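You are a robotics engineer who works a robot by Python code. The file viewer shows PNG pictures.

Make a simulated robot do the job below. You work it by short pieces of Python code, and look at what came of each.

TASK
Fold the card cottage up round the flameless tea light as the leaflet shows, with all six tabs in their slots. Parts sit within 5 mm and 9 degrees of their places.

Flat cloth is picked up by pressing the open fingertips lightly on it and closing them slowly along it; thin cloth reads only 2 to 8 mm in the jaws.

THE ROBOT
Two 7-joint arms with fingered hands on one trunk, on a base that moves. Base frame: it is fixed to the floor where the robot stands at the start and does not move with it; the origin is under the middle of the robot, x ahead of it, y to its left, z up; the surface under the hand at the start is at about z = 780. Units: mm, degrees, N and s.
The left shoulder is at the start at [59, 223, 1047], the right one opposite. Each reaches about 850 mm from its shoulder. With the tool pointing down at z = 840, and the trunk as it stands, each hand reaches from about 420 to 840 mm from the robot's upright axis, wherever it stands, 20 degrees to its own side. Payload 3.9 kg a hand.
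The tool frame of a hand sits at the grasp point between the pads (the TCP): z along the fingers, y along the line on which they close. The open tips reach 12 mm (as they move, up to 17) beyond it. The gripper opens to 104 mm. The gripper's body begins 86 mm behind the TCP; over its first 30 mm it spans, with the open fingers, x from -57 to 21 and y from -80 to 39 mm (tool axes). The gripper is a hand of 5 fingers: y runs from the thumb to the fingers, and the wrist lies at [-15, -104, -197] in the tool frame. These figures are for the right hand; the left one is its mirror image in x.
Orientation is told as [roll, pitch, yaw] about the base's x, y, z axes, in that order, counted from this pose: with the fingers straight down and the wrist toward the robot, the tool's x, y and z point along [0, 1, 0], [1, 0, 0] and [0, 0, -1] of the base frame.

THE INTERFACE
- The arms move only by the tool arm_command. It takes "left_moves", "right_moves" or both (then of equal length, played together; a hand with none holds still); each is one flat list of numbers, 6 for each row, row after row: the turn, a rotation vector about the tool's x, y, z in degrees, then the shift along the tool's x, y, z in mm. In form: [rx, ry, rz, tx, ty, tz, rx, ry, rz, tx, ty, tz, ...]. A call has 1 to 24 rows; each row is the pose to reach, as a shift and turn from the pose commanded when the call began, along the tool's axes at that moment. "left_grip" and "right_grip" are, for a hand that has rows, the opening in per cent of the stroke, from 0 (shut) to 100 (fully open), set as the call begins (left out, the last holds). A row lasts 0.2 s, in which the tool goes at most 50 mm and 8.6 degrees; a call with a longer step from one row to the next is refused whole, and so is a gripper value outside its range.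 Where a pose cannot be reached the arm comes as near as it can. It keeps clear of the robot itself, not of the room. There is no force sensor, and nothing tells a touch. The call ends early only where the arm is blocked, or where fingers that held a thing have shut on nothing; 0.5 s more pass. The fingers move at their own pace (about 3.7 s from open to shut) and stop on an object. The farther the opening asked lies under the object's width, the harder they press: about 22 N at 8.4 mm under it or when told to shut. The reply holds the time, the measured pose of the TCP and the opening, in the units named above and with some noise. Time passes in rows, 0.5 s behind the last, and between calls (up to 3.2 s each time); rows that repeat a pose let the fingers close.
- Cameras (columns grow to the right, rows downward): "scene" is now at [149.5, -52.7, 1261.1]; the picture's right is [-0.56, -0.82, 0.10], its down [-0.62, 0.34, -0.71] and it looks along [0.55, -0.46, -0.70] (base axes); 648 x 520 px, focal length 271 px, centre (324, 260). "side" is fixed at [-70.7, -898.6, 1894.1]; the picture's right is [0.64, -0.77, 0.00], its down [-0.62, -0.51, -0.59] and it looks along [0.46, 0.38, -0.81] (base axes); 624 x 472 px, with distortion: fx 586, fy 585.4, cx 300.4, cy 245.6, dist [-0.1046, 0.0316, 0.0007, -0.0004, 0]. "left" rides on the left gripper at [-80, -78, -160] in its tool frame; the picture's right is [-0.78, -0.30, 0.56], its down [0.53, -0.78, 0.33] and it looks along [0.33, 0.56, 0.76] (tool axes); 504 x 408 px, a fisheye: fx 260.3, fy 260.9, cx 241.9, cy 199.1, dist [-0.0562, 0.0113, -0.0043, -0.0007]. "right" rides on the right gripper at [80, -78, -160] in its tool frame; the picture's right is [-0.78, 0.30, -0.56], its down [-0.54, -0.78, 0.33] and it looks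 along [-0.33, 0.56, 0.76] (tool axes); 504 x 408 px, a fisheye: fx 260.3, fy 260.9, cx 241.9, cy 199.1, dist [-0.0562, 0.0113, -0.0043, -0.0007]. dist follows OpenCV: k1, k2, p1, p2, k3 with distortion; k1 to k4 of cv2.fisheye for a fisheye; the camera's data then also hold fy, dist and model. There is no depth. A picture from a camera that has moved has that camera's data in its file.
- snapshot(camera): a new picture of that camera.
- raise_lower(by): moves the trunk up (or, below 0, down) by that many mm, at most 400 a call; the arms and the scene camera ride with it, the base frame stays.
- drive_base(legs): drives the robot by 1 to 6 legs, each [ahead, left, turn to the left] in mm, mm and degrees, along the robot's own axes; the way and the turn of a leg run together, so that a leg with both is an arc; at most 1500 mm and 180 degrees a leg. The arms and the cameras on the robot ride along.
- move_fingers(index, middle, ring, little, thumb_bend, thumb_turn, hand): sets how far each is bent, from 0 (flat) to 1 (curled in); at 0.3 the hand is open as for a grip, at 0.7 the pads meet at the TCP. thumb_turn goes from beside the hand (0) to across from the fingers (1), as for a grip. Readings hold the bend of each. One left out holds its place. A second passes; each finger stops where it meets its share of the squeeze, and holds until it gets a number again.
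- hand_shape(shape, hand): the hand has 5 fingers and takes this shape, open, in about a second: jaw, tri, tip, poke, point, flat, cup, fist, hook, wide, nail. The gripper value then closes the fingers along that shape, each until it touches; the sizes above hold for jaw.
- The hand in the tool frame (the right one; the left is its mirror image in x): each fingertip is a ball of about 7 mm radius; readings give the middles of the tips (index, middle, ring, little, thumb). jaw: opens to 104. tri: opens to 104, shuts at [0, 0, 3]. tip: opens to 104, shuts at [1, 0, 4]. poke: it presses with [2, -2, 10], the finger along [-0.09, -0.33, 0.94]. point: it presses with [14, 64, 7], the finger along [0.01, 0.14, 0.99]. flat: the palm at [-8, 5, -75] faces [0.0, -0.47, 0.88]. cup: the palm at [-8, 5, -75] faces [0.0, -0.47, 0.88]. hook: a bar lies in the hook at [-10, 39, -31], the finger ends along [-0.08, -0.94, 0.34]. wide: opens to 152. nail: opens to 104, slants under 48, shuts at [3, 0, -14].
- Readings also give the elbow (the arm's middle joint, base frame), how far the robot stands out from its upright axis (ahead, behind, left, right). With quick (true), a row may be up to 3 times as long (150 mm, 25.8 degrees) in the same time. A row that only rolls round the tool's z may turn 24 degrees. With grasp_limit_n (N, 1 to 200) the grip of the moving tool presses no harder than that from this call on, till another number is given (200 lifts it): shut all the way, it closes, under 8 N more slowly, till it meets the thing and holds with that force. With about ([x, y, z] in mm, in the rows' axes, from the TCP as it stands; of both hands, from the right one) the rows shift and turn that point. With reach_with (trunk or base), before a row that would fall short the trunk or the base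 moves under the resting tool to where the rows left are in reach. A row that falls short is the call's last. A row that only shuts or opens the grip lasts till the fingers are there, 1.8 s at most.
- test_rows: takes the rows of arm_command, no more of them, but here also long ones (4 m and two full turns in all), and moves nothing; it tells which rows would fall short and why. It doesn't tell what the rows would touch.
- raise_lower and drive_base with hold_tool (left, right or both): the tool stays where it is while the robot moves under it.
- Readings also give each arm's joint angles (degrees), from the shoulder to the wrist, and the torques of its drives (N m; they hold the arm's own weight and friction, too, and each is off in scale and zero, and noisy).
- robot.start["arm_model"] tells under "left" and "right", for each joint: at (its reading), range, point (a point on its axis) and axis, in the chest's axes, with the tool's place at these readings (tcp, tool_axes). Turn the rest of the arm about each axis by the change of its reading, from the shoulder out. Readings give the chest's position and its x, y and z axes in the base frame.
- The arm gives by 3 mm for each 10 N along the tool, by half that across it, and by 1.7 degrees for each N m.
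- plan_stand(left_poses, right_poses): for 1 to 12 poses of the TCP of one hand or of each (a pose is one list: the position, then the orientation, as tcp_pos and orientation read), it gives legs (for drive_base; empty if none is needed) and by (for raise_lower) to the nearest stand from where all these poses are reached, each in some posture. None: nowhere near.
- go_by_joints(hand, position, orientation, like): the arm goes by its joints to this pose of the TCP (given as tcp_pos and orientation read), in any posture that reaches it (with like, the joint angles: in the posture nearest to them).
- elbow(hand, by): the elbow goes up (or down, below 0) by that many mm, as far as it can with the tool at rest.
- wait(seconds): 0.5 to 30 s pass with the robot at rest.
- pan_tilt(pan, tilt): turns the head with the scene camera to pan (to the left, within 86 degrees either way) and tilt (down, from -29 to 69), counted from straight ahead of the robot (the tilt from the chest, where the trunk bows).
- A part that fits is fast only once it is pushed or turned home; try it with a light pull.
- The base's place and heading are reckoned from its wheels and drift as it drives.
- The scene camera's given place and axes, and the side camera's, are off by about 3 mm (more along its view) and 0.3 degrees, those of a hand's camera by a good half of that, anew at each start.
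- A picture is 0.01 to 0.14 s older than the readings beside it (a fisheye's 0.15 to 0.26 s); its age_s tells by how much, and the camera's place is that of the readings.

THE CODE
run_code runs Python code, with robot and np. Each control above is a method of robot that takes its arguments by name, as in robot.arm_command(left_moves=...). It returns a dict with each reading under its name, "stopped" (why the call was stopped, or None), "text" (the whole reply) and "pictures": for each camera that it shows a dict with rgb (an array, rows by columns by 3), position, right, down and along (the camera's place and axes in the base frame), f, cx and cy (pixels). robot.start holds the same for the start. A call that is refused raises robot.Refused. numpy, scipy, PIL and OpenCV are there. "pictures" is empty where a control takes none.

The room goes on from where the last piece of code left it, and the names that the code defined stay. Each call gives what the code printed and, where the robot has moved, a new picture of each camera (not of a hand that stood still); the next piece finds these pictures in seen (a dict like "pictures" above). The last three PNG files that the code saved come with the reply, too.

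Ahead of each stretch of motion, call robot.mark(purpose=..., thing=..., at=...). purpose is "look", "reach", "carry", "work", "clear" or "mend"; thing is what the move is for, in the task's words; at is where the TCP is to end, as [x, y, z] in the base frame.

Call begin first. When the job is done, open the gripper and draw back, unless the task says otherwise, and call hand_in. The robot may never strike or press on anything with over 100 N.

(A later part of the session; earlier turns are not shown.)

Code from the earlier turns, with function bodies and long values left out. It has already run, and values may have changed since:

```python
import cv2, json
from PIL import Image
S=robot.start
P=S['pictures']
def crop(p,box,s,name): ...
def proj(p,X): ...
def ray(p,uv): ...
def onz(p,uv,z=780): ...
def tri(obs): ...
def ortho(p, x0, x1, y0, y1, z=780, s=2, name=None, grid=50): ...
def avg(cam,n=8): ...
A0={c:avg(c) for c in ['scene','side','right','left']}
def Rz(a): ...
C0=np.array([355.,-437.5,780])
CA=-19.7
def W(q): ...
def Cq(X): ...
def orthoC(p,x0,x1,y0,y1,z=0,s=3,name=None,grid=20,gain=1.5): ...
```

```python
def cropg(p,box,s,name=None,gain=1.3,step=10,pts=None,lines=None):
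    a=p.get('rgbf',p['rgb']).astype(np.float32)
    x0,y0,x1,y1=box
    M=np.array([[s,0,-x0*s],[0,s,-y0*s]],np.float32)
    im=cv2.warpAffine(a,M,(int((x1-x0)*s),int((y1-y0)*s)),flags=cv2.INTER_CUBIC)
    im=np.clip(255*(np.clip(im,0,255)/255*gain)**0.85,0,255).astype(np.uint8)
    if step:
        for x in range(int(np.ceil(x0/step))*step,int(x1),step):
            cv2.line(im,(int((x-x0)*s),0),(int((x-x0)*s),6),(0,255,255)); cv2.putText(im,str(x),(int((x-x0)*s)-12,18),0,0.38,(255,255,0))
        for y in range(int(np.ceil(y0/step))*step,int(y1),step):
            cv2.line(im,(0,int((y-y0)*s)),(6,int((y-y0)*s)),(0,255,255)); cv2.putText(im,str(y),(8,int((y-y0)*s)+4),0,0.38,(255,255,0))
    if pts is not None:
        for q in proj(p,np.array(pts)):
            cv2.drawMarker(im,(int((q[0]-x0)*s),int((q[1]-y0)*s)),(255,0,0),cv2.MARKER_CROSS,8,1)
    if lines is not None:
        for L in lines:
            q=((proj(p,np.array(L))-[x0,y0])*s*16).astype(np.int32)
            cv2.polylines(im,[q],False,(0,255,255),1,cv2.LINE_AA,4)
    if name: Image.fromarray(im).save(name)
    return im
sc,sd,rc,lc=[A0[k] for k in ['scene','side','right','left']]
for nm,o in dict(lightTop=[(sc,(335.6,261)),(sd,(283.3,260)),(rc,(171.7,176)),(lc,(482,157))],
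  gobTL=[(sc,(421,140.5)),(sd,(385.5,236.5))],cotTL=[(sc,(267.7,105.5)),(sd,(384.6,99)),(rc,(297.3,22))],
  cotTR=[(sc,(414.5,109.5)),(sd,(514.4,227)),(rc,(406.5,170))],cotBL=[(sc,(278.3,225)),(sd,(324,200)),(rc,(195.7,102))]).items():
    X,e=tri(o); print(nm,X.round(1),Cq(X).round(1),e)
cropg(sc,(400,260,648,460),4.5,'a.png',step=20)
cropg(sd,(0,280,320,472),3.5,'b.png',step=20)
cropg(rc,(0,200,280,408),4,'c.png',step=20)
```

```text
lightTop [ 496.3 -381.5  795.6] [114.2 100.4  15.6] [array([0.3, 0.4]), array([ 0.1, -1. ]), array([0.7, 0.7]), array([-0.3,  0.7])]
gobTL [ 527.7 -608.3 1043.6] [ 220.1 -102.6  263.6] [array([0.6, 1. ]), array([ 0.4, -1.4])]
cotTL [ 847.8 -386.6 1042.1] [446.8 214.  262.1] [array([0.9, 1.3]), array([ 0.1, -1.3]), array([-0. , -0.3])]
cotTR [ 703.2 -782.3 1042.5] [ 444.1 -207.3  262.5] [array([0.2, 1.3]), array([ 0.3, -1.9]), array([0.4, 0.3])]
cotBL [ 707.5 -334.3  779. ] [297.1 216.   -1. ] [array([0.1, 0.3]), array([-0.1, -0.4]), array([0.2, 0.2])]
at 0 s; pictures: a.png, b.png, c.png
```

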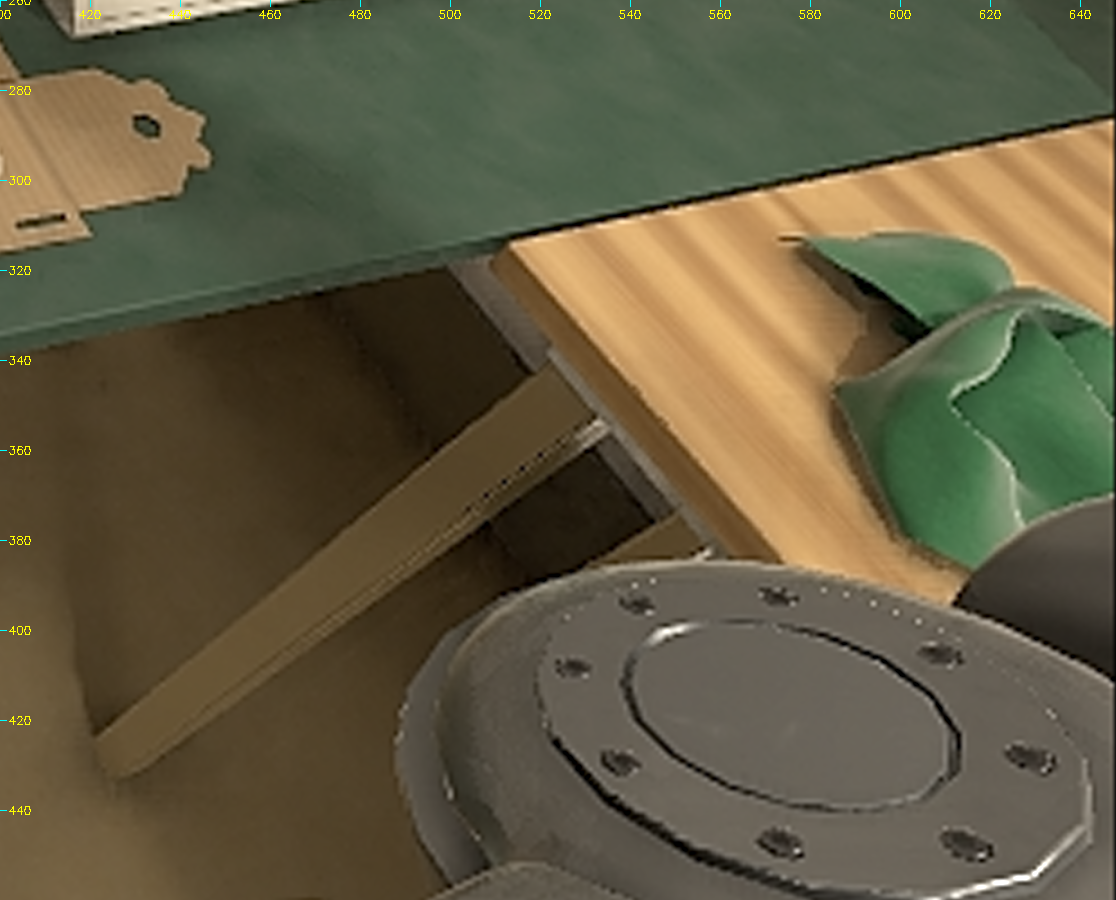

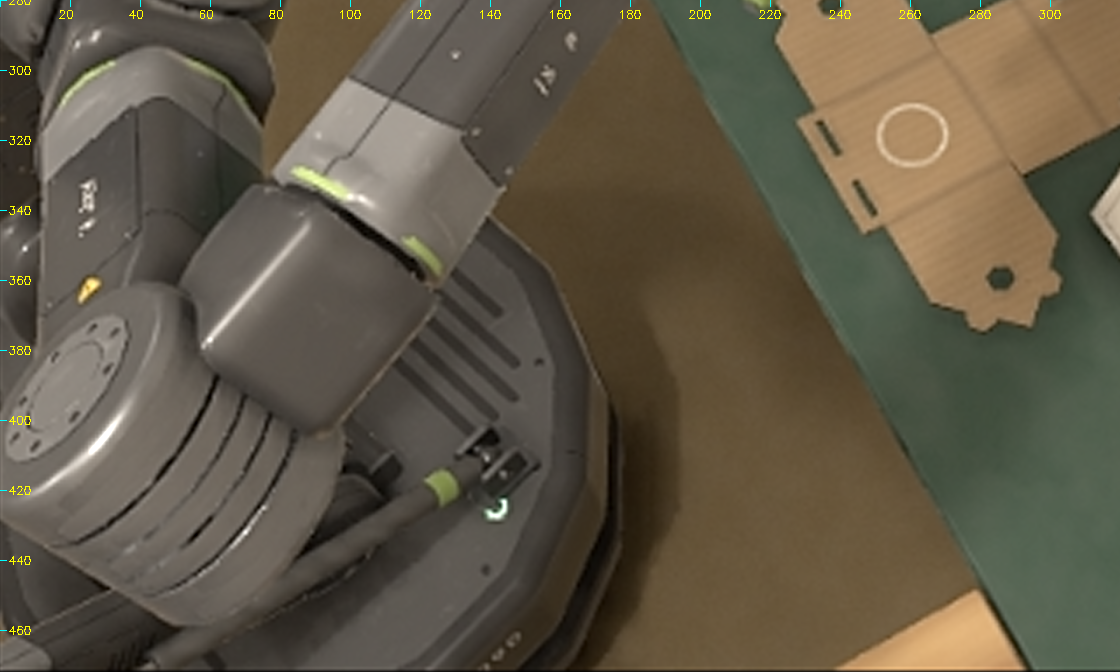

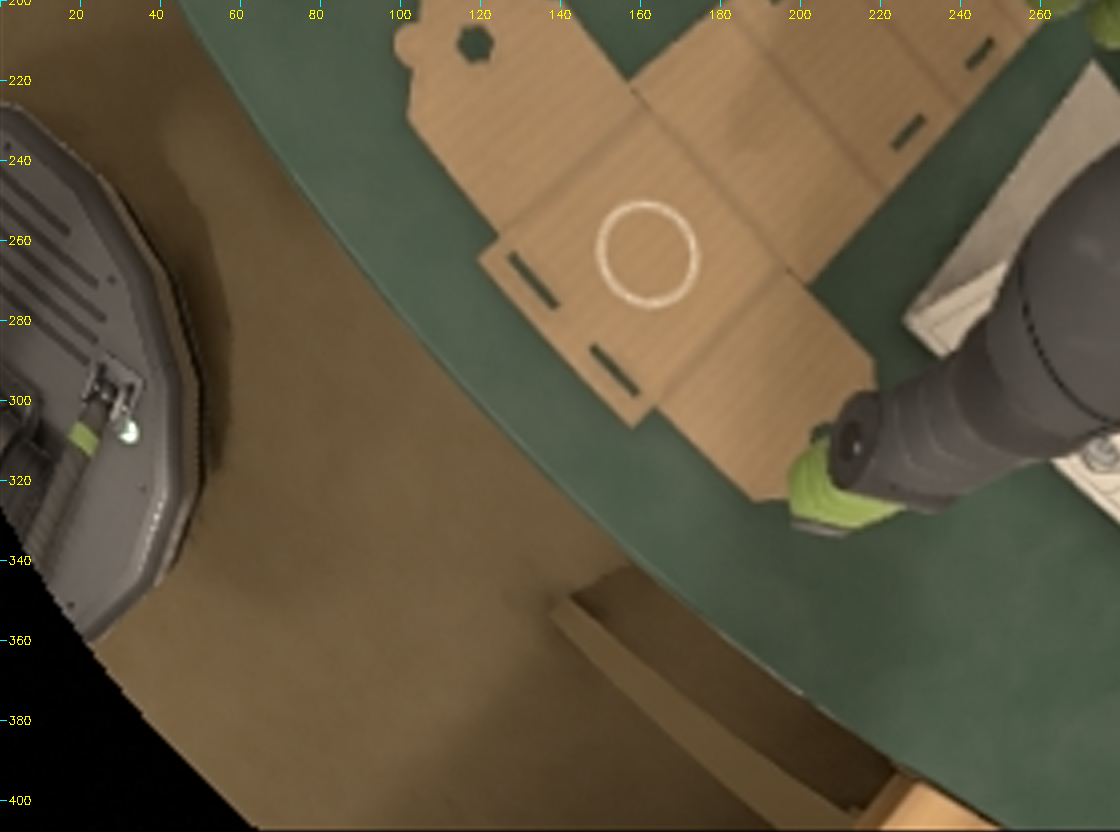

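```python
for nm,o in dict(woodCorner=[(sc,(513.5,314)),(sd,(278.5,448.7)),(rc,(229,395.5))],legfoot=[(sc,(423,429)),(rc,(139,352))]).items():
    X,e=tri(o); print(nm,X.round(1),Cq(X).round(1),e)
print(Cq(onz(sc,(573,383))),Cq(onz(sc,(423,429),0)),Cq(onz(sc,(130,478),0)))
print('base',onz(sd,(177,420),150),onz(sd,(160,360),200),onz(rc,(48,300),150))
print('robot',Cq([4.3,-1.4,780]))
for q in [(432,-227),(575,-268),(640,-185)]: print(Cq([*q,780]))
from scipy.spatial.transform import Rotation as Ro, Slerp
from scipy.optimize import least_squares
R0=np.array([[0,1,0],[1,0,0],[0,0,-1.]]).T
def ori2R(o): return Ro.from_euler('xyz',o,degrees=True).as_matrix()@R0
def R2ori(R): return Ro.from_matrix(R@R0.T).as_euler('xyz',degrees=True)
AM=S['arm_model']
def fk(h,q):
    m=AM[h]; R=np.eye(3); t=np.zeros(3); pts=[]
    for i in range(7):
        p=np.array(m['point'][i]); pts.append(R@p+t)
        Ri=Ro.from_rotvec(np.array(m['axis'][i])*np.radians(q[i]-m['at'][i])).as_matrix()
        t=t+R@(p-Ri@p); R=R@Ri
    return R@np.array(m['tcp'])+t, R@np.array(m['tool_axes']).T, np.array(pts)
cp=np.array(S['chest position']); cR=np.array(S['chest axes']).T
for h in ['left','right']:
    p,R,pts=fk(h,S[h+'_joint angles']); print(h,cp+cR@p,R2ori(cR@R)); print((cp+pts@cR.T).round()); print(((pts-p)@R).round())
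    print((np.array(AM[h]['axis'])@R).round(2))
print([m for m in dir(robot) if not m.startswith('_')])
```

```text
woodCorner [ 167.4 -651.   777.6] [-104.6 -264.3   -2.4] [array([-0.7,  1.4]), array([ 1. , -1.4]), array([1.2, 1.3])]
legfoot [ 102.9 -660.4   28.9] [-162.2 -294.9 -751.1] [array([-0.4, -0.2]), array([0. , 0.3])]
[-260.80526646 -264.87158331    0.        ] [-159.55724535 -309.85617107 -780.        ] [ -47.35387026  795.1358937  -780.        ]
base [ 163.95866463 -216.18936534  150.        ] [258.74190978 -52.63996917 200.        ] [ 127.70338466 -218.04475328  150.        ]
robot [-477.18096226  292.35599746    0.        ]
[  1.53468005 224.13588458   0.        ]
[149.98587356 233.7402142    0.        ]
[183.20255252 333.79346122   0.        ]
left [499.6704687  -70.3699603  993.97344659] [-0.05389462  0.01049603  0.06538118]
[[  61.  154. 1048.]
 [  61.  224. 1048.]
 [ 159.  224. 1042.]
 [ 389.  207. 1040.]
 [ 404.  122. 1088.]
 [ 395.  -55. 1191.]
 [ 428.  -55. 1147.]]
[[ 225. -439.  -54.]
 [ 294. -439.  -54.]
 [ 295. -340.  -49.]
 [ 278. -111.  -47.]
 [ 193.  -95.  -95.]
 [  15. -104. -197.]
 [  15.  -71. -153.]]
[[-1.   -0.    0.  ]
 [-0.    0.05 -1.  ]
 [-0.   -1.   -0.05]
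 [-0.5  -0.04  0.87]
 [ 0.87  0.05  0.5 ]
 [-0.29 -0.76  0.58]
 [ 0.   -0.6  -0.8 ]]
right [ 332.93309038 -425.64918897 1034.62095832] [-0.04380389 -0.04677129  0.04472184]
[[  61. -153. 1048.]
 [  61. -222. 1048.]
 [  17. -300. 1089.]
 [ -69. -486. 1195.]
 [  28. -482. 1214.]
 [ 228. -441. 1232.]
 [ 261. -441. 1188.]]
[[ 273. -272.  -13.]
 [ 203. -272.  -13.]
 [ 126. -316.  -55.]
 [ -60. -402. -160.]
 [ -57. -305. -180.]
 [ -15. -104. -197.]
 [ -15.  -71. -153.]]
[[-1.   -0.    0.  ]
 [ 0.   -0.69  0.73]
 [-0.79 -0.45 -0.42]
 [ 0.55 -0.18 -0.82]
 [ 0.2   0.98 -0.08]
 [-0.97  0.19 -0.14]
 [-0.    0.6   0.8 ]]
['Refused', 'start']
at 0 s; pictures: none, as the robot has not moved
```

```python
def RC(yaw,pitch=0,roll=0):
    # tool axes in the card frame; pitch>0 lowers the finger side, roll about the heading axis
    return Ro.from_euler('xyz',[roll,pitch,yaw],degrees=True).as_matrix()@R0
def ik(h,p,R,q0,w=0.02,mid=0.0):
    rg=np.array(AM[h]['range']); q0=np.clip(q0,rg[:,0]+.1,rg[:,1]-.1); c=rg.mean(1); hw=(rg[:,1]-rg[:,0])/2
    def f(q):
        a,B,_=fk(h,q); return np.r_[a-p,Ro.from_matrix(B@R.T).as_rotvec()*300,w*(q-q0),mid*((q-c)/hw)**3]
    r=least_squares(f,q0,bounds=(rg[:,0],rg[:,1])); return r.x,np.linalg.norm(r.fun[:6])
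keys={'left':[((114,101,13),-45),((0,0,15),-45),((-105,40,8),-30),((0,125,-5),-90),((0,20,90),-90),((100,30,0),-90),((230,30,0),-90),((20,20,130),-90)],
      'right':[((0,-125,-5),90),((0,-20,90),90),((-105,-40,8),30),((-60,0,40),0)]}
for st in [(-477,292,-25),(-480,100,-12),(-440,100,-12),(-440,130,-20)]:
    print(st)
    Rb=Rz(st[2]); cpp=np.array([st[0],st[1],-780])+Rb@(cp-[4.3,-1.4,0]); cRR=Rb@cR
    for h in keys:
        q=np.array(S[h+'_joint angles'])
        for p,yw in keys[h]:
            q,e=ik(h,cRR.T@(np.array(p)-cpp),cRR.T@RC(yw),q,0.01,1.5)
            print(' ',h,p,yw,q.round(),round(e,1),'elbow',(cpp+cRR@fk(h,q)[2][3]).round())
r=robot.snapshot(camera='scene'); print(r.keys(), r['text'])
```

```text
(-477, 292, -25)
  left (114, 101, 13) -45 [ 79.  28. -70.  88.  49. -69.  38.] 0.0 elbow [-17. 478. 170.]
  left (0, 0, 15) -45 [ 85.  12. -81.  90.  45. -75.  59.] 0.0 elbow [-24. 384. 189.]
  left (-105, 40, 8) -30 [ 95.   8. -97. 109.  46. -89.  99.] 0.0 elbow [-24. 358. 237.]
  left (0, 125, -5) -90 [ 80.  38. -78. 102.  77. -56.  -3.] 0.0 elbow [-20. 530. 180.]
  left (0, 20, 90) -90 [ 92.  19. -75.  85.  82. -64.  -1.] 0.0 elbow [ -9. 421. 230.]
  left (100, 30, 0) -90 [ 83.  16. -71.  61.  85. -61. -27.] 0.0 elbow [-21. 405. 182.]
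  left (230, 30, 0) -90 [ 92.  -2. -66.   7.  98. -63. -65.] 32.4 elbow [-50. 306. 231.]
  left (20, 20, 130) -90 [ 96.  18. -73.  80.  87. -68.  -5.] 0.0 elbow [ -8. 415. 253.]
  right (0, -125, -5) 90 [  87.   19.  -67.   33.  104.  -97. -101.] 0.0 elbow [-275. -142.  204.]
  right (0, -20, 90) 90 [ 94.  22. -73.  59. 114. -92. -76.] 0.0 elbow [-283. -158.  241.]
  right (-105, -40, 8) 30 [ 71.  54. -66. 114.  75. -60.   0.] 0.0 elbow [-457. -241.  174.]
  right (-60, 0, 40) 0 [ 81.  42. -73. 117.  52. -74.  49.] 0.0 elbow [-382. -220.  190.]
(-480, 100, -12)
  left (114, 101, 13) -45 [ 74.  39. -64.  97.  59. -66.  20.] 0.0 elbow [-99. 444. 161.]
  left (0, 0, 15) -45 [ 79.  28. -77. 111.  47. -74.  48.] 0.0 elbow [-74. 384. 168.]
  left (-105, 40, 8) -30 [ 88.  28. -94. 134.  39. -89.  88.] 0.0 elbow [-64. 382. 207.]
  left (0, 125, -5) -90 [ 72.  49. -67. 107.  89. -62. -28.] 0.0 elbow [-128.  496.  167.]
  left (0, 20, 90) -90 [ 88.  32. -71. 100.  90. -68. -13.] 0.0 elbow [-69. 406. 215.]
  left (100, 30, 0) -90 [ 80.  26. -69.  74.  91. -66. -38.] 0.0 elbow [-71. 373. 172.]
  left (230, 30, 0) -90 [ 92.  -1. -60.   7.  96. -73. -77.] 15.5 elbow [-64. 221. 231.]
  left (20, 20, 130) -90 [ 92.  31. -69.  95.  95. -72. -16.] 0.0 elbow [-63. 396. 237.]
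  right (0, -125, -5) 90 [ 76.  36. -65.  82. 102. -79. -63.] 0.0 elbow [-259. -356.  164.]
  right (0, -20, 90) 90 [ 89.  27. -70.  87. 105. -77. -45.] 0.0 elbow [-208. -318.  217.]
  right (-105, -40, 8) 30 [ 69.  43. -70. 133.  47. -75.  42.] 0.0 elbow [-300. -380.  144.]
  right (-60, 0, 40) 0 [ 93.  26. -90. 125.  47. -89.  86.] 0.0 elbow [-203. -315.  233.]
(-440, 100, -12)
  left (114, 101, 13) -45 [ 74.  42. -67. 106.  57. -67.  28.] 0.0 elbow [-66. 461. 164.]
  left (0, 0, 15) -45 [ 81.  28. -80. 118.  45. -77.  56.] 0.0 elbow [-32. 383. 174.]
  left (-105, 40, 8) -30 [ 93.  23. -99. 139.  40. -93.  98.] 0.0 elbow [-16. 354. 225.]
  left (0, 125, -5) -90 [ 74.  53. -73. 116.  87. -58. -21.] 0.0 elbow [-95. 512. 181.]
  left (0, 20, 90) -90 [ 89.  34. -73. 109.  88. -66.  -6.] 0.0 elbow [-32. 417. 221.]
  left (100, 30, 0) -90 [ 80.  30. -72.  85.  89. -63. -30.] 0.0 elbow [-36. 396. 172.]
  left (230, 30, 0) -90 [ 86.  11. -64.  36.  95. -72. -61.] 0.0 elbow [-18. 285. 197.]
  left (20, 20, 130) -90 [ 92.  33. -69. 104.  93. -71.  -8.] 0.0 elbow [-26. 407. 237.]
  right (0, -125, -5) 90 [ 73.  42. -64.  93. 102. -77. -58.] 0.0 elbow [-247. -378.  160.]
  right (0, -20, 90) 90 [ 88.  32. -70.  97. 104. -76. -39.] 0.0 elbow [-185. -339.  213.]
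  right (-105, -40, 8) 30 [ 68.  46. -72. 141.  45. -77.  47.] 0.0 elbow [-274. -389.  144.]
  right (-60, 0, 40) 0 [ 96.  27. -93. 133.  47. -91.  94.] 0.0 elbow [-164. -318.  245.]
(-440, 130, -20)
  left (114, 101, 13) -45 [ 73.  49. -67. 111.  54. -67.  35.] 0.0 elbow [-35. 474. 173.]
  left (0, 0, 15) -45 [ 82.  33. -81. 121.  44. -79.  62.] 0.0 elbow [  1. 379. 181.]
  left (-105, 40, 8) -30 [  95.   24. -102.  140.   42.  -95.  107.] 0.0 elbow [ 17. 326. 240.]
  left (0, 125, -5) -90 [ 77.  60. -78. 121.  84. -53. -13.] 0.0 elbow [-59. 523. 201.]
  left (0, 20, 90) -90 [ 90.  41. -75. 113.  86. -64.   1.] 0.0 elbow [  1. 422. 230.]
  left (100, 30, 0) -90 [ 79.  38. -72.  91.  88. -60. -23.] 0.0 elbow [ -7. 411. 177.]
  left (230, 30, 0) -90 [ 83.  23. -64.  49.  94. -70. -52.] 0.0 elbow [  8. 323. 186.]
  left (20, 20, 130) -90 [ 92.  39. -69. 108.  90. -70.  -2.] 0.0 elbow [  4. 412. 238.]
  right (0, -125, -5) 90 [ 77.  32. -68.  82. 103. -81. -66.] 0.0 elbow [-266. -339.  165.]
  right (0, -20, 90) 90 [ 90.  24. -72.  89. 107. -78. -47.] 0.0 elbow [-216. -308.  219.]
  right (-105, -40, 8) 30 [ 69.  42. -71. 134.  50. -73.  37.] 0.0 elbow [-326. -367.  141.]
  right (-60, 0, 40) 0 [ 92.  25. -89. 128.  46. -88.  83.] 0.0 elbow [-218. -313.  228.]
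dict_keys(['stopped', 'text', 'taken', 'pictures']) taken
at 0 s; pictures: none, as the robot has not moved
```

```python
LAST={}
def upd(r):
    LAST.update({k:v for k,v in r.items() if k not in('pictures','text')}); return r
def show(r,hands=('left','right'),more=False):
    upd(r); print('t',r['time'],'stopped',r['stopped'])
    for h in hands:
        o=R2ori(Rz(-CA)@ori2R(r[h+'_orientation']))
        print(h,'C',Cq(r[h+'_tcp_pos']).round(1),o.round(1),'open',r[h+'_opening'],r[h+'_shape'],r[h+'_bend'],'\n  q',r[h+'_joint angles'],'elbow',Cq(r[h+'_elbow']).round(),'\n  tips',r[h+'_fingertips'],'\n  tq',r[h+'_joint torques'])
    if more: print(r['text'])
robot.mark(purpose='reach',thing='flameless tea light',at=[496,-381,793])
r=robot.drive_base(legs=[[-15,-192,-32]]); show(r,more=True)
r=robot.pan_tilt(pan=3,tilt=40); upd(r)
```

```text
t 2.7 stopped None
left C [-17.  -83.3 212.1] [  0.2   0.1 -13. ] open 103.7 jaw [0.3, 0.3, 0.3, 0.3, 0.3, 0.97] 
  q [96.9, 0.2, -60.1, 94.2, 47.4, -115.2, 73.0] elbow [-61. 213. 259.] 
  tips [[-5.7, 58.6, 2.8], [10.6, 58.9, 4.1], [28.1, 60.3, 0.5], [43.6, 57.1, -19.0], [-0.1, -59.2, 1.5]] 
  tq [15.59, -0.2, 6.29, 1.69, -0.64, 0.42, 0.03]
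right C [-257.1 -394.4  252. ] [  0.1   0.2 -13.1] open 103.4 jaw [0.3, 0.3, 0.3, 0.3, 0.3, 0.97] 
  q [56.5, 128.1, -27.9, 124.2, 116.7, -58.8, 13.7] elbow [-665. -358.  417.] 
  tips [[6.1, 58.0, 2.8], [-11.4, 58.8, 3.4], [-27.3, 59.0, 0.4], [-43.2, 56.7, -18.9], [-0.4, -59.2, 2.6]] 
  tq [0.88, 7.34, 4.78, -3.4, -0.27, 0.68, -0.1]
time: 2.7
left_tcp_pos: [310.9, -510.2, 992.1]
left_orientation: [0.2, 0.1, -32.7]
left_opening: 103.7
left_shape: jaw
left_bend: [0.3, 0.3, 0.3, 0.3, 0.3, 0.97]
left_fingertips: [[-5.7, 58.6, 2.8], [10.6, 58.9, 4.1], [28.1, 60.3, 0.5], [43.6, 57.1, -19.0], [-0.1, -59.2, 1.5]]
left_joint angles: [96.9, 0.2, -60.1, 94.2, 47.4, -115.2, 73.0]
left_joint torques: [15.59, -0.2, 6.29, 1.69, -0.64, 0.42, 0.03]
left_elbow: [369.6, -216.9, 1039.1]
right_tcp_pos: [-20.0, -722.2, 1032.0]
right_orientation: [0.1, 0.2, -32.8]
right_opening: 103.4
right_shape: jaw
right_bend: [0.3, 0.3, 0.3, 0.3, 0.3, 0.97]
right_fingertips: [[6.1, 58.0, 2.8], [-11.4, 58.8, 3.4], [-27.3, 59.0, 0.4], [-43.2, 56.7, -18.9], [-0.4, -59.2, 2.6]]
right_joint angles: [56.5, 128.1, -27.9, 124.2, 116.7, -58.8, 13.7]
right_joint torques: [0.88, 7.34, 4.78, -3.4, -0.27, 0.68, -0.1]
right_elbow: [-391.3, -550.2, 1196.8]
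trunk travel left (down, up): [-172.0, 219.0]
robot x, y, heading: [-66.7, -178.2, -32.8]
stands out: [574.0, 425.0, 285.0, 562.0]
chest position: [-52.5, -193.9, 1054.2]
chest axes: [[0.8292, -0.5319, -0.1716], [0.5402, 0.8415, 0.0019], [0.1434, -0.0943, 0.9852]]
head pan, tilt: [-34.9, 36.4]
at 4 s; pictures: scene, right, left, side
```

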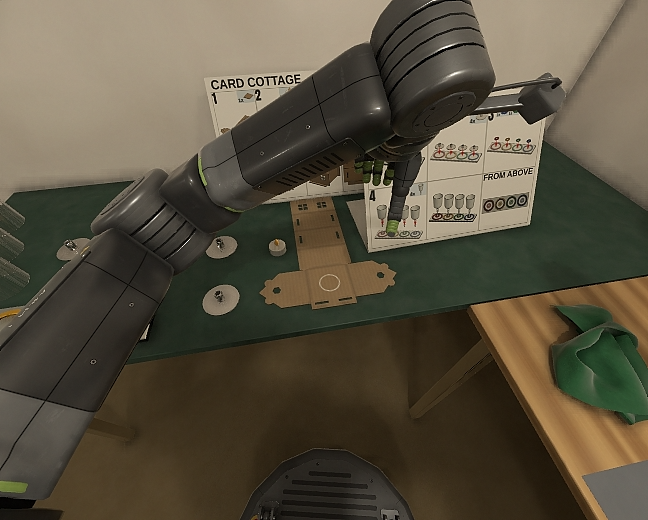

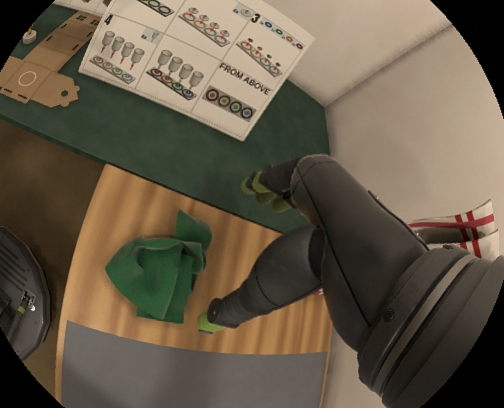

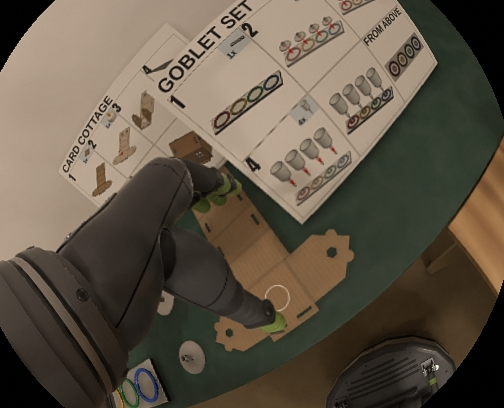

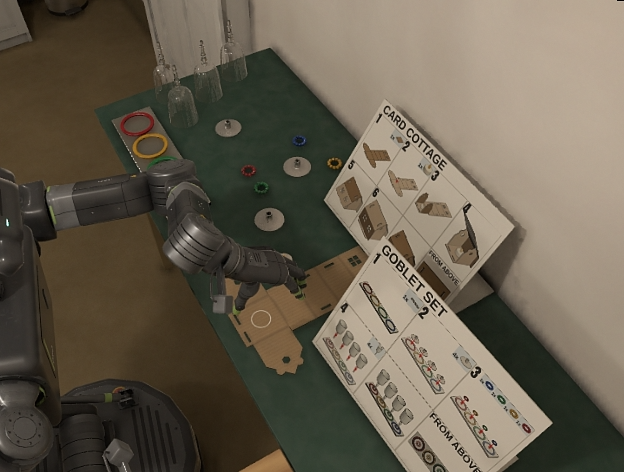

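```python
A1={c:avg(c) for c in ['scene','side','right','left']}
from scipy.ndimage import map_coordinates, gaussian_filter1d
D=dict(fw=45.,fx0=-57.5,gw=43.3,gh=105.,gp=147.5,sw=58.,sx=-45.5,sh=2.4,s0=10.,s1=38.,ry=45.,rh=2.8,r1=137.,r2=200.5,rl=13.)
def flat_edges(D):
    # (p0,p1) with the card on the left of p0->p1 when seen from above
    E=[]
    def add(a,b):
        E.append((a,b)); E.append(((b[0],-b[1]),(a[0],-a[1])))
    add((D['fx0'],D['fw']),(D['fx0'],0)); add((-D['gw'],D['fw']),(D['fx0'],D['fw']))
    add((-D['gw'],D['gh']),(-D['gw'],D['fw'])); add((D['gw'],D['sw']),(D['gw'],D['gh']))
    k=(D['gp']-D['gh'])/D['gw']
    for a,b in [(D['gw'],31),(12,0)]:
        add((a,D['gp']-k*a),(b,D['gp']-k*b)); add((-b,D['gp']-k*b),(-a,D['gp']-k*a))
    for a,b in [(285,225),(225,165),(165,105),(105,45)]: add((a,D['sw']),(b,D['sw']))
    add((D['sx']-D['sh'],D['s0']),(D['sx']-D['sh'],D['s1'])); add((D['sx']+D['sh'],D['s1']),(D['sx']+D['sh'],D['s0']))
    for c in (D['r1'],D['r2']):
        add((c+D['rl'],D['ry']-D['rh']),(c-D['rl'],D['ry']-D['rh'])); add((c-D['rl'],D['ry']+D['rh']),(c+D['rl'],D['ry']+D['rh']))
    P_=[];N=[]
    for a,b in E:
        a=np.array(a,float);b=np.array(b,float);t=(b-a)/np.linalg.norm(b-a)
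        for s in np.linspace(.25,.75,4): P_.append([*(a+s*(b-a)),0]); N.append([t[1],-t[0],0])
    return np.array(P_),np.array(N)
def corr(p,c):
    q=dict(p); B=np.array([p['right'],p['down'],p['along']]).T
    q['position']=p['position']+B@c[:3]; B=B@Ro.from_rotvec(np.radians(c[3:])).as_matrix()
    q['right'],q['down'],q['along']=B.T; return q
def findedges(p,X,N,rng=3.5):
    T=np.cross(N,[0,0,1]); u=proj(p,X); t=proj(p,X+T)-u; t/=np.linalg.norm(t,axis=1)[:,None]; n=np.c_[t[:,1],-t[:,0]]
    n*=np.sign(((proj(p,X+N)-u)*n).sum(1))[:,None]
    ss=np.arange(-rng-2,rng+2.01,.1); q=u[:,None]+ss[None,:,None]*n[:,None]
    im=p['rgbf']; pr=[map_coordinates(im[...,c],[q[...,1],q[...,0]],order=3,mode='nearest') for c in range(2)]
    g=-gaussian_filter1d(pr[0],5,axis=1,order=1)*10; g[:,:20]=0; g[:,-20:]=0; i=g.argmax(1); ar=np.arange(len(i))
    ok=(g[ar,i]>12)&(pr[0][ar,i-15]>pr[1][ar,i-15]*1.12)&(pr[0][ar,i+12]<pr[1][ar,i+12]*1.15)&(u[:,0]>4)&(u[:,1]>4)&(u[:,0]<im.shape[1]-4)&(u[:,1]<im.shape[0]-4)
    return q[ar,i],n,ok
def place(X,c): return X@Rz(c[3]).T+c[:3]
cams=['scene','side','right','left']; dk=['fw','fx0','gw','gh','gp','sw','sx','sh','ry','rh']
x=np.r_[355,-437.5,781,-19.7, 355,-437.5,-19.7, np.zeros(24), [D[k] for k in dk]]
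views=[(0,c,A0[c]) for c in cams]+[(1,c,A1[c]) for c in ['scene','right','left']]
def unp(x): return [x[:4],np.array([x[4],x[5],x[2],x[6]])],{c:x[7+6*i:13+6*i] for i,c in enumerate(cams)},{**D,**dict(zip(dk,x[31:]))}
for c,n in zip(['scene','left'],'ab'): orthoC(A1[c],-110,340,-170,170,name=n+'.png',s=2.4)
```

```text
at 4 s; pictures: a.png, b.png
```

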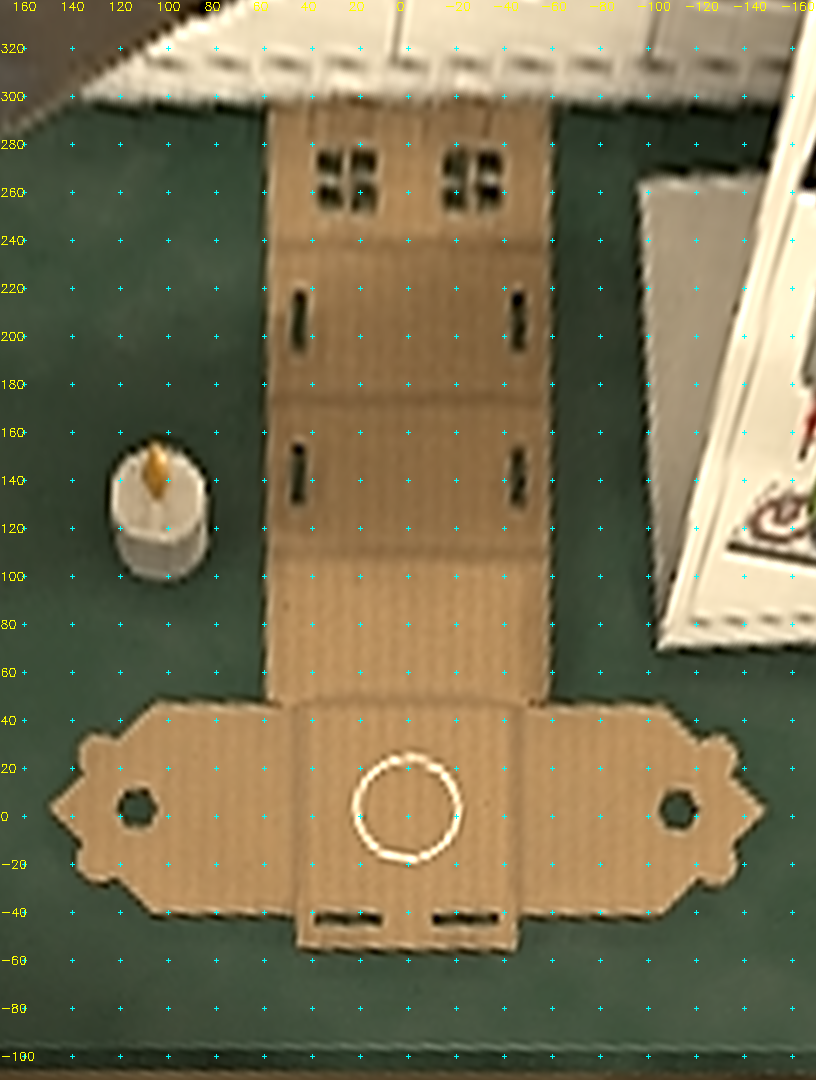

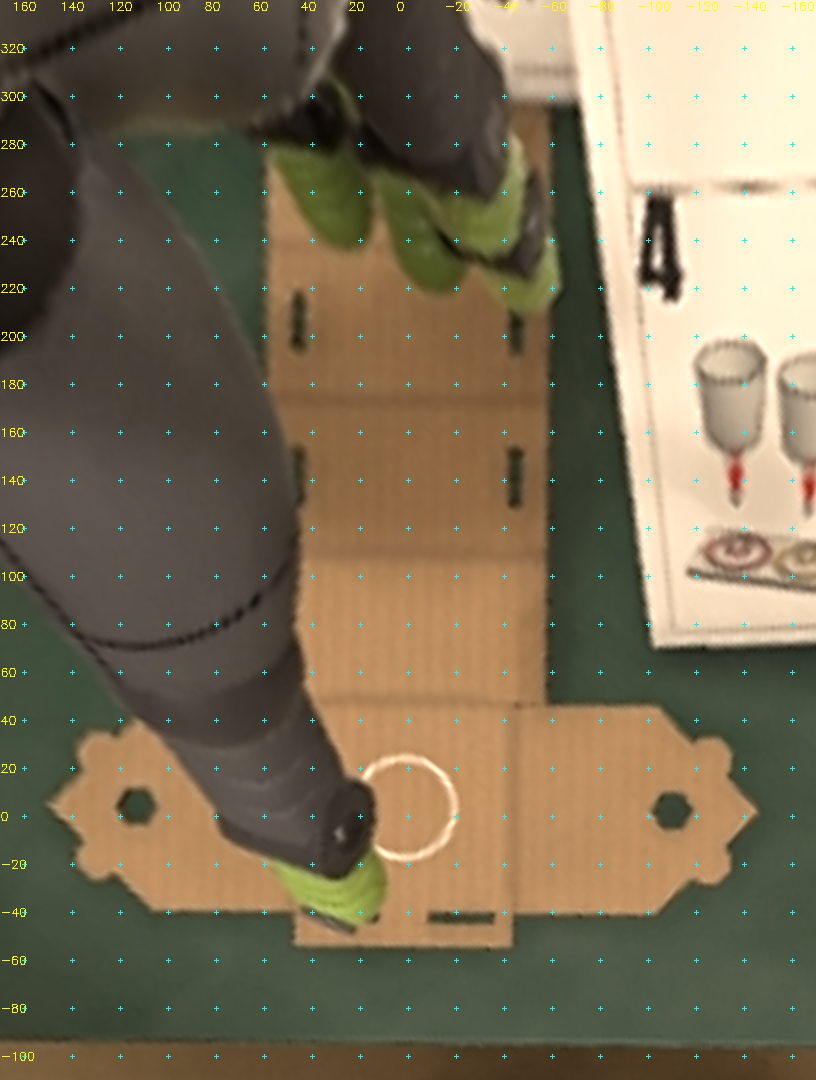

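```python
# coarse start from hand-read points, then edge fit
def C2px(p,q): return proj(p,W([q[0],q[1],0]))
pt_obs=[]
M=dict(ring=(0,0),hl=(0,112),hr=(0,-112),sl=(200.5,45),sr=(200.5,-45))
for (e,c,p),o in [((0,'scene',A0['scene']),dict(ring=(3,-2),hl=(3.3,110),hr=(3,-114.5),sl=(205.5,43.3),sr=(205.5,-48.3))),
   ((0,'side',A0['side']),dict(ring=(-1.3,-1),hl=(-1,110.7),hr=(-3,-112.5),sl=(200.3,42.3))),
   ((0,'right',A0['right']),dict(ring=(.3,.5),hl=(1,112),sl=(200.5,45.3),sr=(200.5,-44.5))),
   ((1,'scene',A1['scene']),dict(ring=(3.2,0),hl=(3.4,112.8),hr=(3,-112.3),sl=(206.5,45),sr=(206.5,-45.8))),
   ((1,'left',A1['left']),dict(hl=(4.2,113),hr=(2.3,-110),sl=(206,45)))]:
    for k,q in o.items(): pt_obs.append((e,c,p,np.array([*M[k],0.]),C2px(p,q)))
sig={'scene':[2.5,2.5,4,.3,.3,.3],'side':[2.5,2.5,4,.3,.3,.3],'right':[1.5,1.5,2.4,.18,.18,.18],'left':[1.5,1.5,2.4,.18,.18,.18]}
x0=x.copy()
def prior(x,wd=1):
    cs,cc,DD=unp(x); return np.r_[np.concatenate([cc[c]/sig[c] for c in cams]),(x[31:]-x0[31:])*wd,(x[2]-781.5)/5]
def f0(x):
    cs,cc,DD=unp(x); return np.r_[np.concatenate([(proj(corr(p,cc[c]),place(X,cs[e]))-u)/.3 for e,c,p,X,u in pt_obs]),prior(x)]
x=least_squares(f0,x).x; print(x.round(2))
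for it in range(3):
    cs,cc,DD=unp(x); X,N=flat_edges(DD); ob=[]
    for e,c,p in views: ob.append(findedges(corr(p,cc[c]),place(X,cs[e]),N@Rz(cs[e][3]).T,2.5 if it==0 else 1.5))
    def f1(x):
        cs,cc,DD=unp(x); X,N=flat_edges(DD)
        return np.r_[np.concatenate([(((proj(corr(p,cc[c]),place(X,cs[e]))-q)*n).sum(1))[ok]/.35 for (e,c,p),(q,n,ok) in zip(views,ob)]),prior(x)]
    rr=least_squares(f1,x,loss='soft_l1'); x=rr.x
print([o[2].sum() for o in ob],np.median(abs(rr.fun))*.35)
cs,CC,DD=unp(x); print(cs); print({k:v.round(2) for k,v in CC.items()}); print({k:round(v,2) for k,v in DD.items()})
print('sd',np.sqrt(np.diag(np.linalg.inv(rr.jac.T@rr.jac)))[:7].round(2))
ims=[]
for e,c,p in views:
    u=proj(p,W([114,101,10]))
    ims.append(cropg(p,(int(u[0])-20,int(u[1])-20,int(u[0])+20,int(u[1])+20),9,step=5,gain=1))
Image.fromarray(np.vstack([np.hstack(ims[:3]),np.hstack(ims[3:6])])).save('a.png')
```

```text
[ 3.5513e+02 -4.3751e+02  7.8008e+02 -1.9950e+01  3.5642e+02 -4.3672e+02
 -2.0120e+01 -1.5800e+00 -2.0000e-01  1.6900e+00 -2.3000e-01  1.3000e-01
  1.8000e-01  1.0200e+00 -1.4000e-01  1.8400e+00  6.0000e-02 -4.0000e-02
 -2.3000e-01  2.5000e-01  0.0000e+00 -1.2500e+00 -8.0000e-02  6.0000e-02
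  9.0000e-02  5.9000e-01  3.0000e-02 -9.8000e-01 -1.9000e-01  9.0000e-02
 -5.0000e-02  4.5000e+01 -5.7500e+01  4.3300e+01  1.0500e+02  1.4750e+02
  5.8000e+01 -4.5500e+01  2.4000e+00  4.5000e+01  2.8000e+00]
[np.int64(97), np.int64(110), np.int64(127), np.int64(26), np.int64(117), np.int64(62), np.int64(103)] 0.09683554273781632
[array([ 356.66161531, -438.89484143,  782.72552866,  -19.96969817]), array([ 356.31712958, -438.87041354,  782.72552866,  -20.06863247])]
{'scene': array([0.8 , 0.45, 7.12, 0.06, 0.1 , 0.16]), 'side': array([ 0.7 , -1.04,  4.55,  0.08,  0.05, -0.31]), 'right': array([ 2.17, -0.42,  0.21,  0.  ,  0.14, -0.03]), 'left': array([ 2.15, -1.44,  0.29, -0.17, -0.07,  0.  ])}
{'fw': np.float64(45.06), 'fx0': np.float64(-57.15), 'gw': np.float64(43.0), 'gh': np.float64(104.03), 'gp': np.float64(146.8), 'sw': np.float64(58.09), 'sx': np.float64(-45.2), 'sh': np.float64(2.39), 's0': 10.0, 's1': 38.0, 'ry': np.float64(44.87), 'rh': np.float64(2.84), 'r1': 137.0, 'r2': 200.5, 'rl': 13.0}
sd [1.22 1.51 1.93 0.11 1.34 1.14 0.11]
at 4 s; pictures: a.png
```

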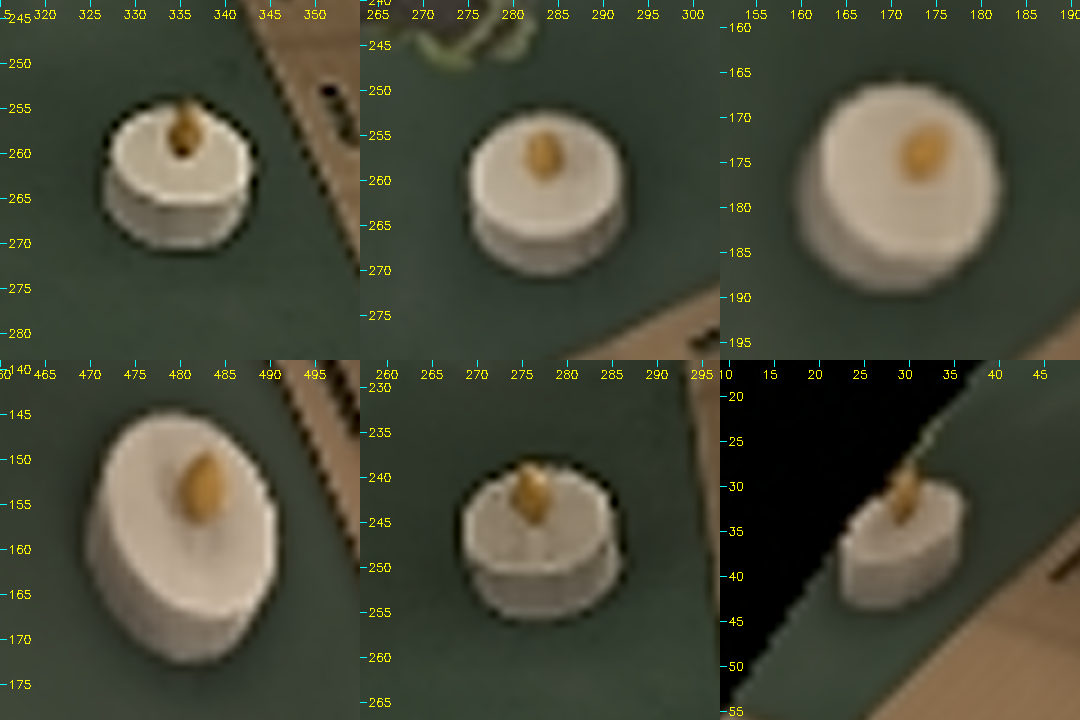

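```python
np.set_printoptions(suppress=True,linewidth=160)
C0=np.array([356.3,-438.6,780]); CA=-20.03
o=[(335.1,260.3),(283.2,260.1),(172,176.4),(481,156),(276.3,244.7),(29.3,33.6)]
X,e=tri([(corr(p,CC[c]),u) for (e,c,p),u in zip(views,o)]); print('light top',Cq(X).round(1),e); LT=Cq(X)
sdc=corr(A1['side'],CC['side'])
for u in [(183,122),(208,95),(234,75),(165,88)]: print('glass',Cq(onz(sdc,u)).round())
def measC(h): return Cq(LAST[h+'_tcp_pos']),Rz(-CA)@ori2R(LAST[h+'_orientation'])
CMD={h:measC(h) for h in('left','right')}
def rows(h,path):
    p0,R0_=CMD[h]; out=[]
    for p,R in path: out+= list(Ro.from_matrix(R0_.T@R).as_rotvec(degrees=True))+list(R0_.T@(np.asarray(p,float)-p0))
    return [round(float(v),3) for v in out]
from scipy.interpolate import PchipInterpolator
def spl(h,wps,n=None,v=42.,w=7.6,start=None,ease=True):
    ws=[start or CMD[h]]+[(np.asarray(p,float),R) for p,R in wps]
    d=[max(np.linalg.norm(b[0]-a[0])/v,np.degrees(Ro.from_matrix(a[1].T@b[1]).magnitude())/w,1e-3) for a,b in zip(ws,ws[1:])]
    s=np.r_[0,np.cumsum(d)]; 
    if n is None: n=max(2,int(np.ceil(s[-1]*1.1+(1.5 if ease else 0))))
    wt=np.ones(n)
    if ease and n>=4: wt[0]=.55; wt[-1]=.35; wt[-2]=.8
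    t=np.minimum(np.cumsum(wt)/wt.sum()*s[-1],s[-1])
    pp=PchipInterpolator(s,np.array([a[0] for a in ws]))(t); RR=Slerp(s,Ro.from_matrix([a[1] for a in ws]))(t).as_matrix()
    return list(zip(pp,RR))
def mkargs(L,R):
    n=max(len(L or []),len(R or [])); a={}
    for h,p in(('left',L),('right',R)):
        if p: a[h+'_moves']=rows(h,list(p)+[p[-1]]*(n-len(p)))
    return a
def test(L=None,R=None): print(robot.test_rows(**mkargs(L,R))['text'])
def go(L=None,R=None,lg=None,rg=None,quiet=False,**kw):
    a=mkargs(L,R)
    if lg is not None: a['left_grip']=lg
    if rg is not None: a['right_grip']=rg
    r=robot.arm_command(**a,**kw); upd(r)
    hs=[h for h,p in(('left',L),('right',R)) if p]
    for h,p in(('left',L),('right',R)):
        if p:
            CMD[h]=(np.asarray(p[-1][0],float),p[-1][1]); m=measC(h)
            print(h,'err',(m[0]-CMD[h][0]).round(1),Ro.from_matrix(m[1]@CMD[h][1].T).as_rotvec(degrees=True).round(1))
    if not quiet: show(r,hs)
    if r['stopped']: print('STOPPED',r['text'])
    return r
def mark(purpose,thing,p): robot.mark(purpose=purpose,thing=thing,at=[float(v) for v in W(p).round(1)])
def tipsC(h):
    p,R=measC(h); return p+np.array(LAST[h+'_fingertips'])@R.T
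def pics(cs=('scene','side','right','left'),n=6): return {c:corr(avg(c,n),CC[c]) for c in cs}
Rp=spl('right',[((-5,-150,75),RC(90))]); Lp=spl('left',[((LT[0]-10,LT[1]-15,110),RC(-28)),((LT[0],LT[1],60),RC(-30))],n=len(Rp))
print(len(Rp)); test(Lp,Rp)
```

```text
light top [114.4 101.3  17.2] [array([0., 0.]), array([ 0.2, -0.7]), array([ 0. , -0.4]), array([ 0.4, -0. ]), array([0.1, 0.1]), array([-0.2,  0.5])]
glass [106. 665.   0.]
glass [216. 736.   0.]
glass [324. 782.   0.]
glass [119. 832.   0.]
17
every row is in reach
left fingertips at the last pose, as now bent (base frame): [[532.0, -431.0, 839.0], [545.0, -421.0, 838.0], [559.0, -411.0, 842.0], [569.0, -399.0, 861.0], [461.0, -338.0, 839.0]]
right fingertips at the last pose, as now bent (base frame): [[314.0, -518.0, 854.0], [330.0, -523.0, 853.0], [346.0, -528.0, 857.0], [360.0, -535.0, 876.0], [280.0, -630.0, 855.0]]
at 4 s; pictures: scene, side
```

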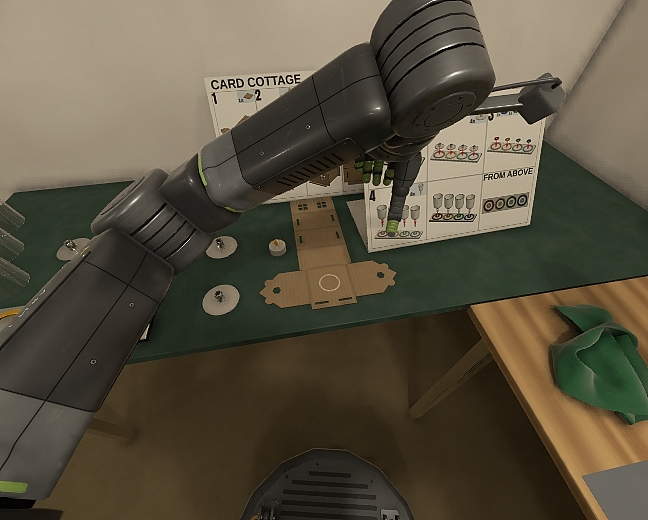

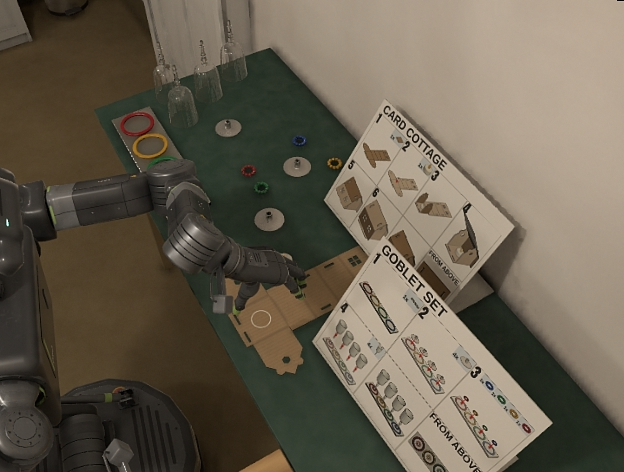

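```python
mark('reach','flameless tea light',[LT[0],LT[1],15])
r=upd(robot.hand_shape(shape='tri',hand='left'))
r=upd(robot.hand_shape(shape='nail',hand='right')); show(r)
Rp=spl('right',[((0,-150,55),RC(90))]); Lp=spl('left',[((LT[0]-12,LT[1]-18,105),RC(-28)),((LT[0],LT[1],52),RC(-30))],n=len(Rp))
r=go(Lp,Rp,lg=54,rg=42); print(r['chest position'])
```

```text
t 5.9 stopped None
left C [-18.2 -83.2 211.9] [  0.2   0.1 -12.7] open 101.8 tri [0.31, 0.3, 0.95, 0.96, 0.3, 0.97] 
  q [96.9, 0.1, -60.1, 94.1, 47.4, -115.2, 73.0] elbow [-63. 213. 259.] 
  tips [[-7.6, 57.7, 3.7], [8.5, 59.6, 3.6], [25.5, -6.6, -55.2], [36.8, -8.5, -60.7], [-0.3, -60.2, 1.9]] 
  tq [15.44, 0.44, 6.38, 1.61, -0.59, 0.38, 0.09]
right C [-256.6 -395.7  251.8] [  0.1   0.2 -12.8] open 103.1 nail [0.31, 0.92, 0.93, 0.93, 0.3, 0.97] 
  q [56.6, 128.2, -27.9, 124.2, 116.7, -58.8, 13.7] elbow [-664. -361.  417.] 
  tips [[1.7, 57.7, 2.4], [-8.6, -3.9, -46.0], [-25.3, -7.5, -52.9], [-36.6, -8.9, -57.1], [-0.4, -59.2, 2.6]] 
  tq [1.05, 7.2, 5.16, -3.23, -0.28, 0.69, -0.04]
left err [-0.2 -2.7  2.7] [0.  0.  0.2]
right err [-3.   2.9  2.9] [-0.   0.1  0.1]
t 10.6 stopped None
left C [114.2  98.6  54.7] [  0.    0.  -29.8] open 55.1 tri [0.48, 0.48, 0.95, 0.96, 0.5, 1.0] 
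  q [82.9, 40.2, -69.6, 101.1, 54.8, -72.9, 41.6] elbow [-92. 440. 198.] 
  tips [[-8.3, 34.8, 3.0], [9.4, 35.0, 3.9], [25.5, -6.6, -55.2], [36.2, -7.9, -61.9], [0.3, -36.4, 3.1]] 
  tq [15.63, 2.11, 7.69, 2.73, -0.4, 0.69, 0.06]
right C [  -3.  -147.1   57.9] [ 0.1  0.  90.1] open 43.5 nail [0.62, 0.93, 0.95, 0.96, 0.41, 1.0] 
  q [-61.0, 144.9, 56.8, 82.0, 148.1, -59.4, -80.4] elbow [-259. -361.  346.] 
  tips [[0.6, 27.9, -13.6], [-8.4, -2.5, -47.4], [-25.0, -7.2, -54.8], [-36.3, -7.8, -61.9], [0.8, -27.8, -13.6]] 
  tq [16.41, 0.45, 5.83, -1.6, 0.53, 0.06, -0.06]
[-48.8, -192.7, 1053.3]
at 11 s; pictures: scene, right, left, side
```

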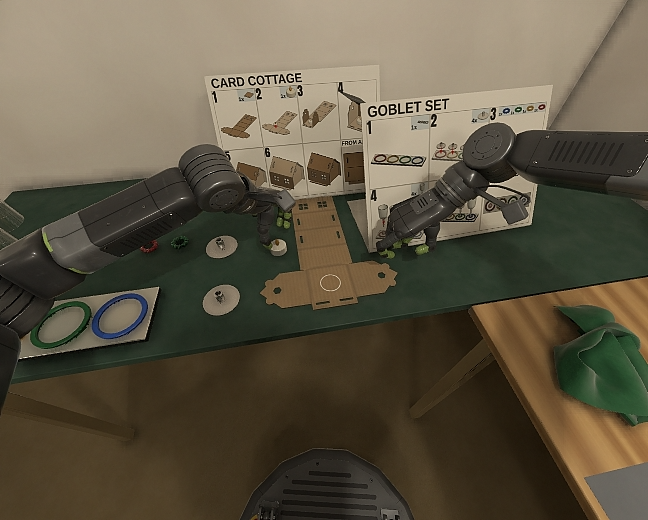

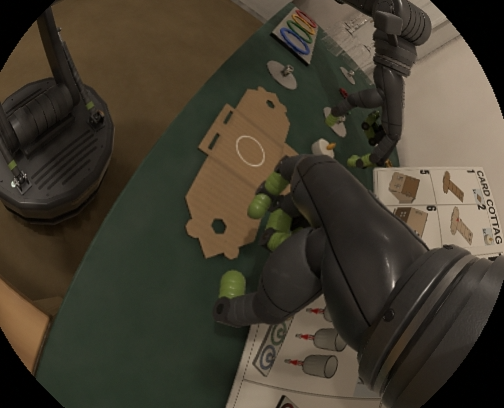

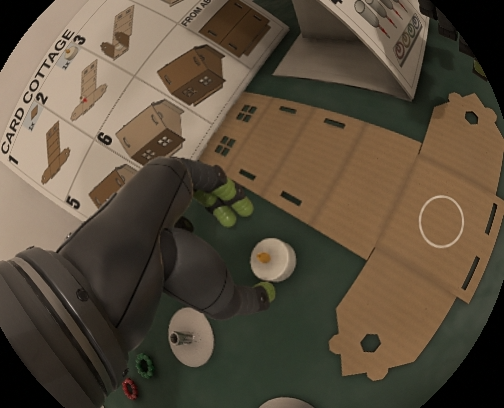

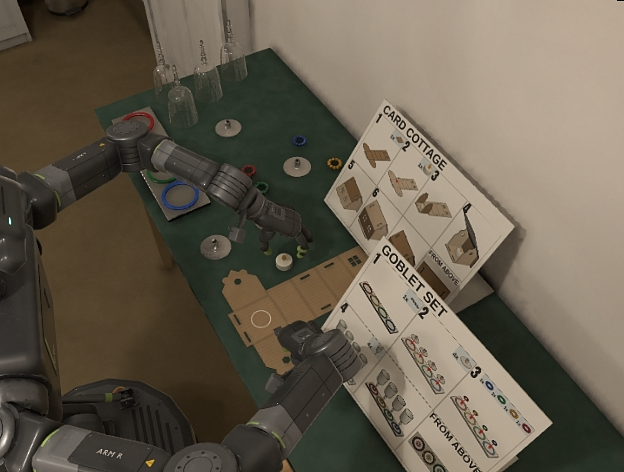

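```python
B=pics(n=8); RAW=[]
def circ(c,r,n=33): a=np.linspace(0,2*np.pi,n); return W(np.c_[c[0]+r*np.cos(a),c[1]+r*np.sin(a),np.full(n,c[2])])
cropg(B['left'],(180,160,504,400),4,'a.png',step=20,pts=W(tipsC('left')),lines=[circ(LT,19),circ([LT[0],LT[1],0],19),circ([0,0,2],21.5)])
cropg(B['right'],(170,130,330,340),6,'b.png',pts=W(tipsC('right')),lines=[circ([0,0,2],21.5),circ([0,-112,2],8)])
cropg(B['left'],(90,0,320,200),5,'c.png',gain=1.1)
```

```text
at 11 s; pictures: a.png, b.png, c.png
```

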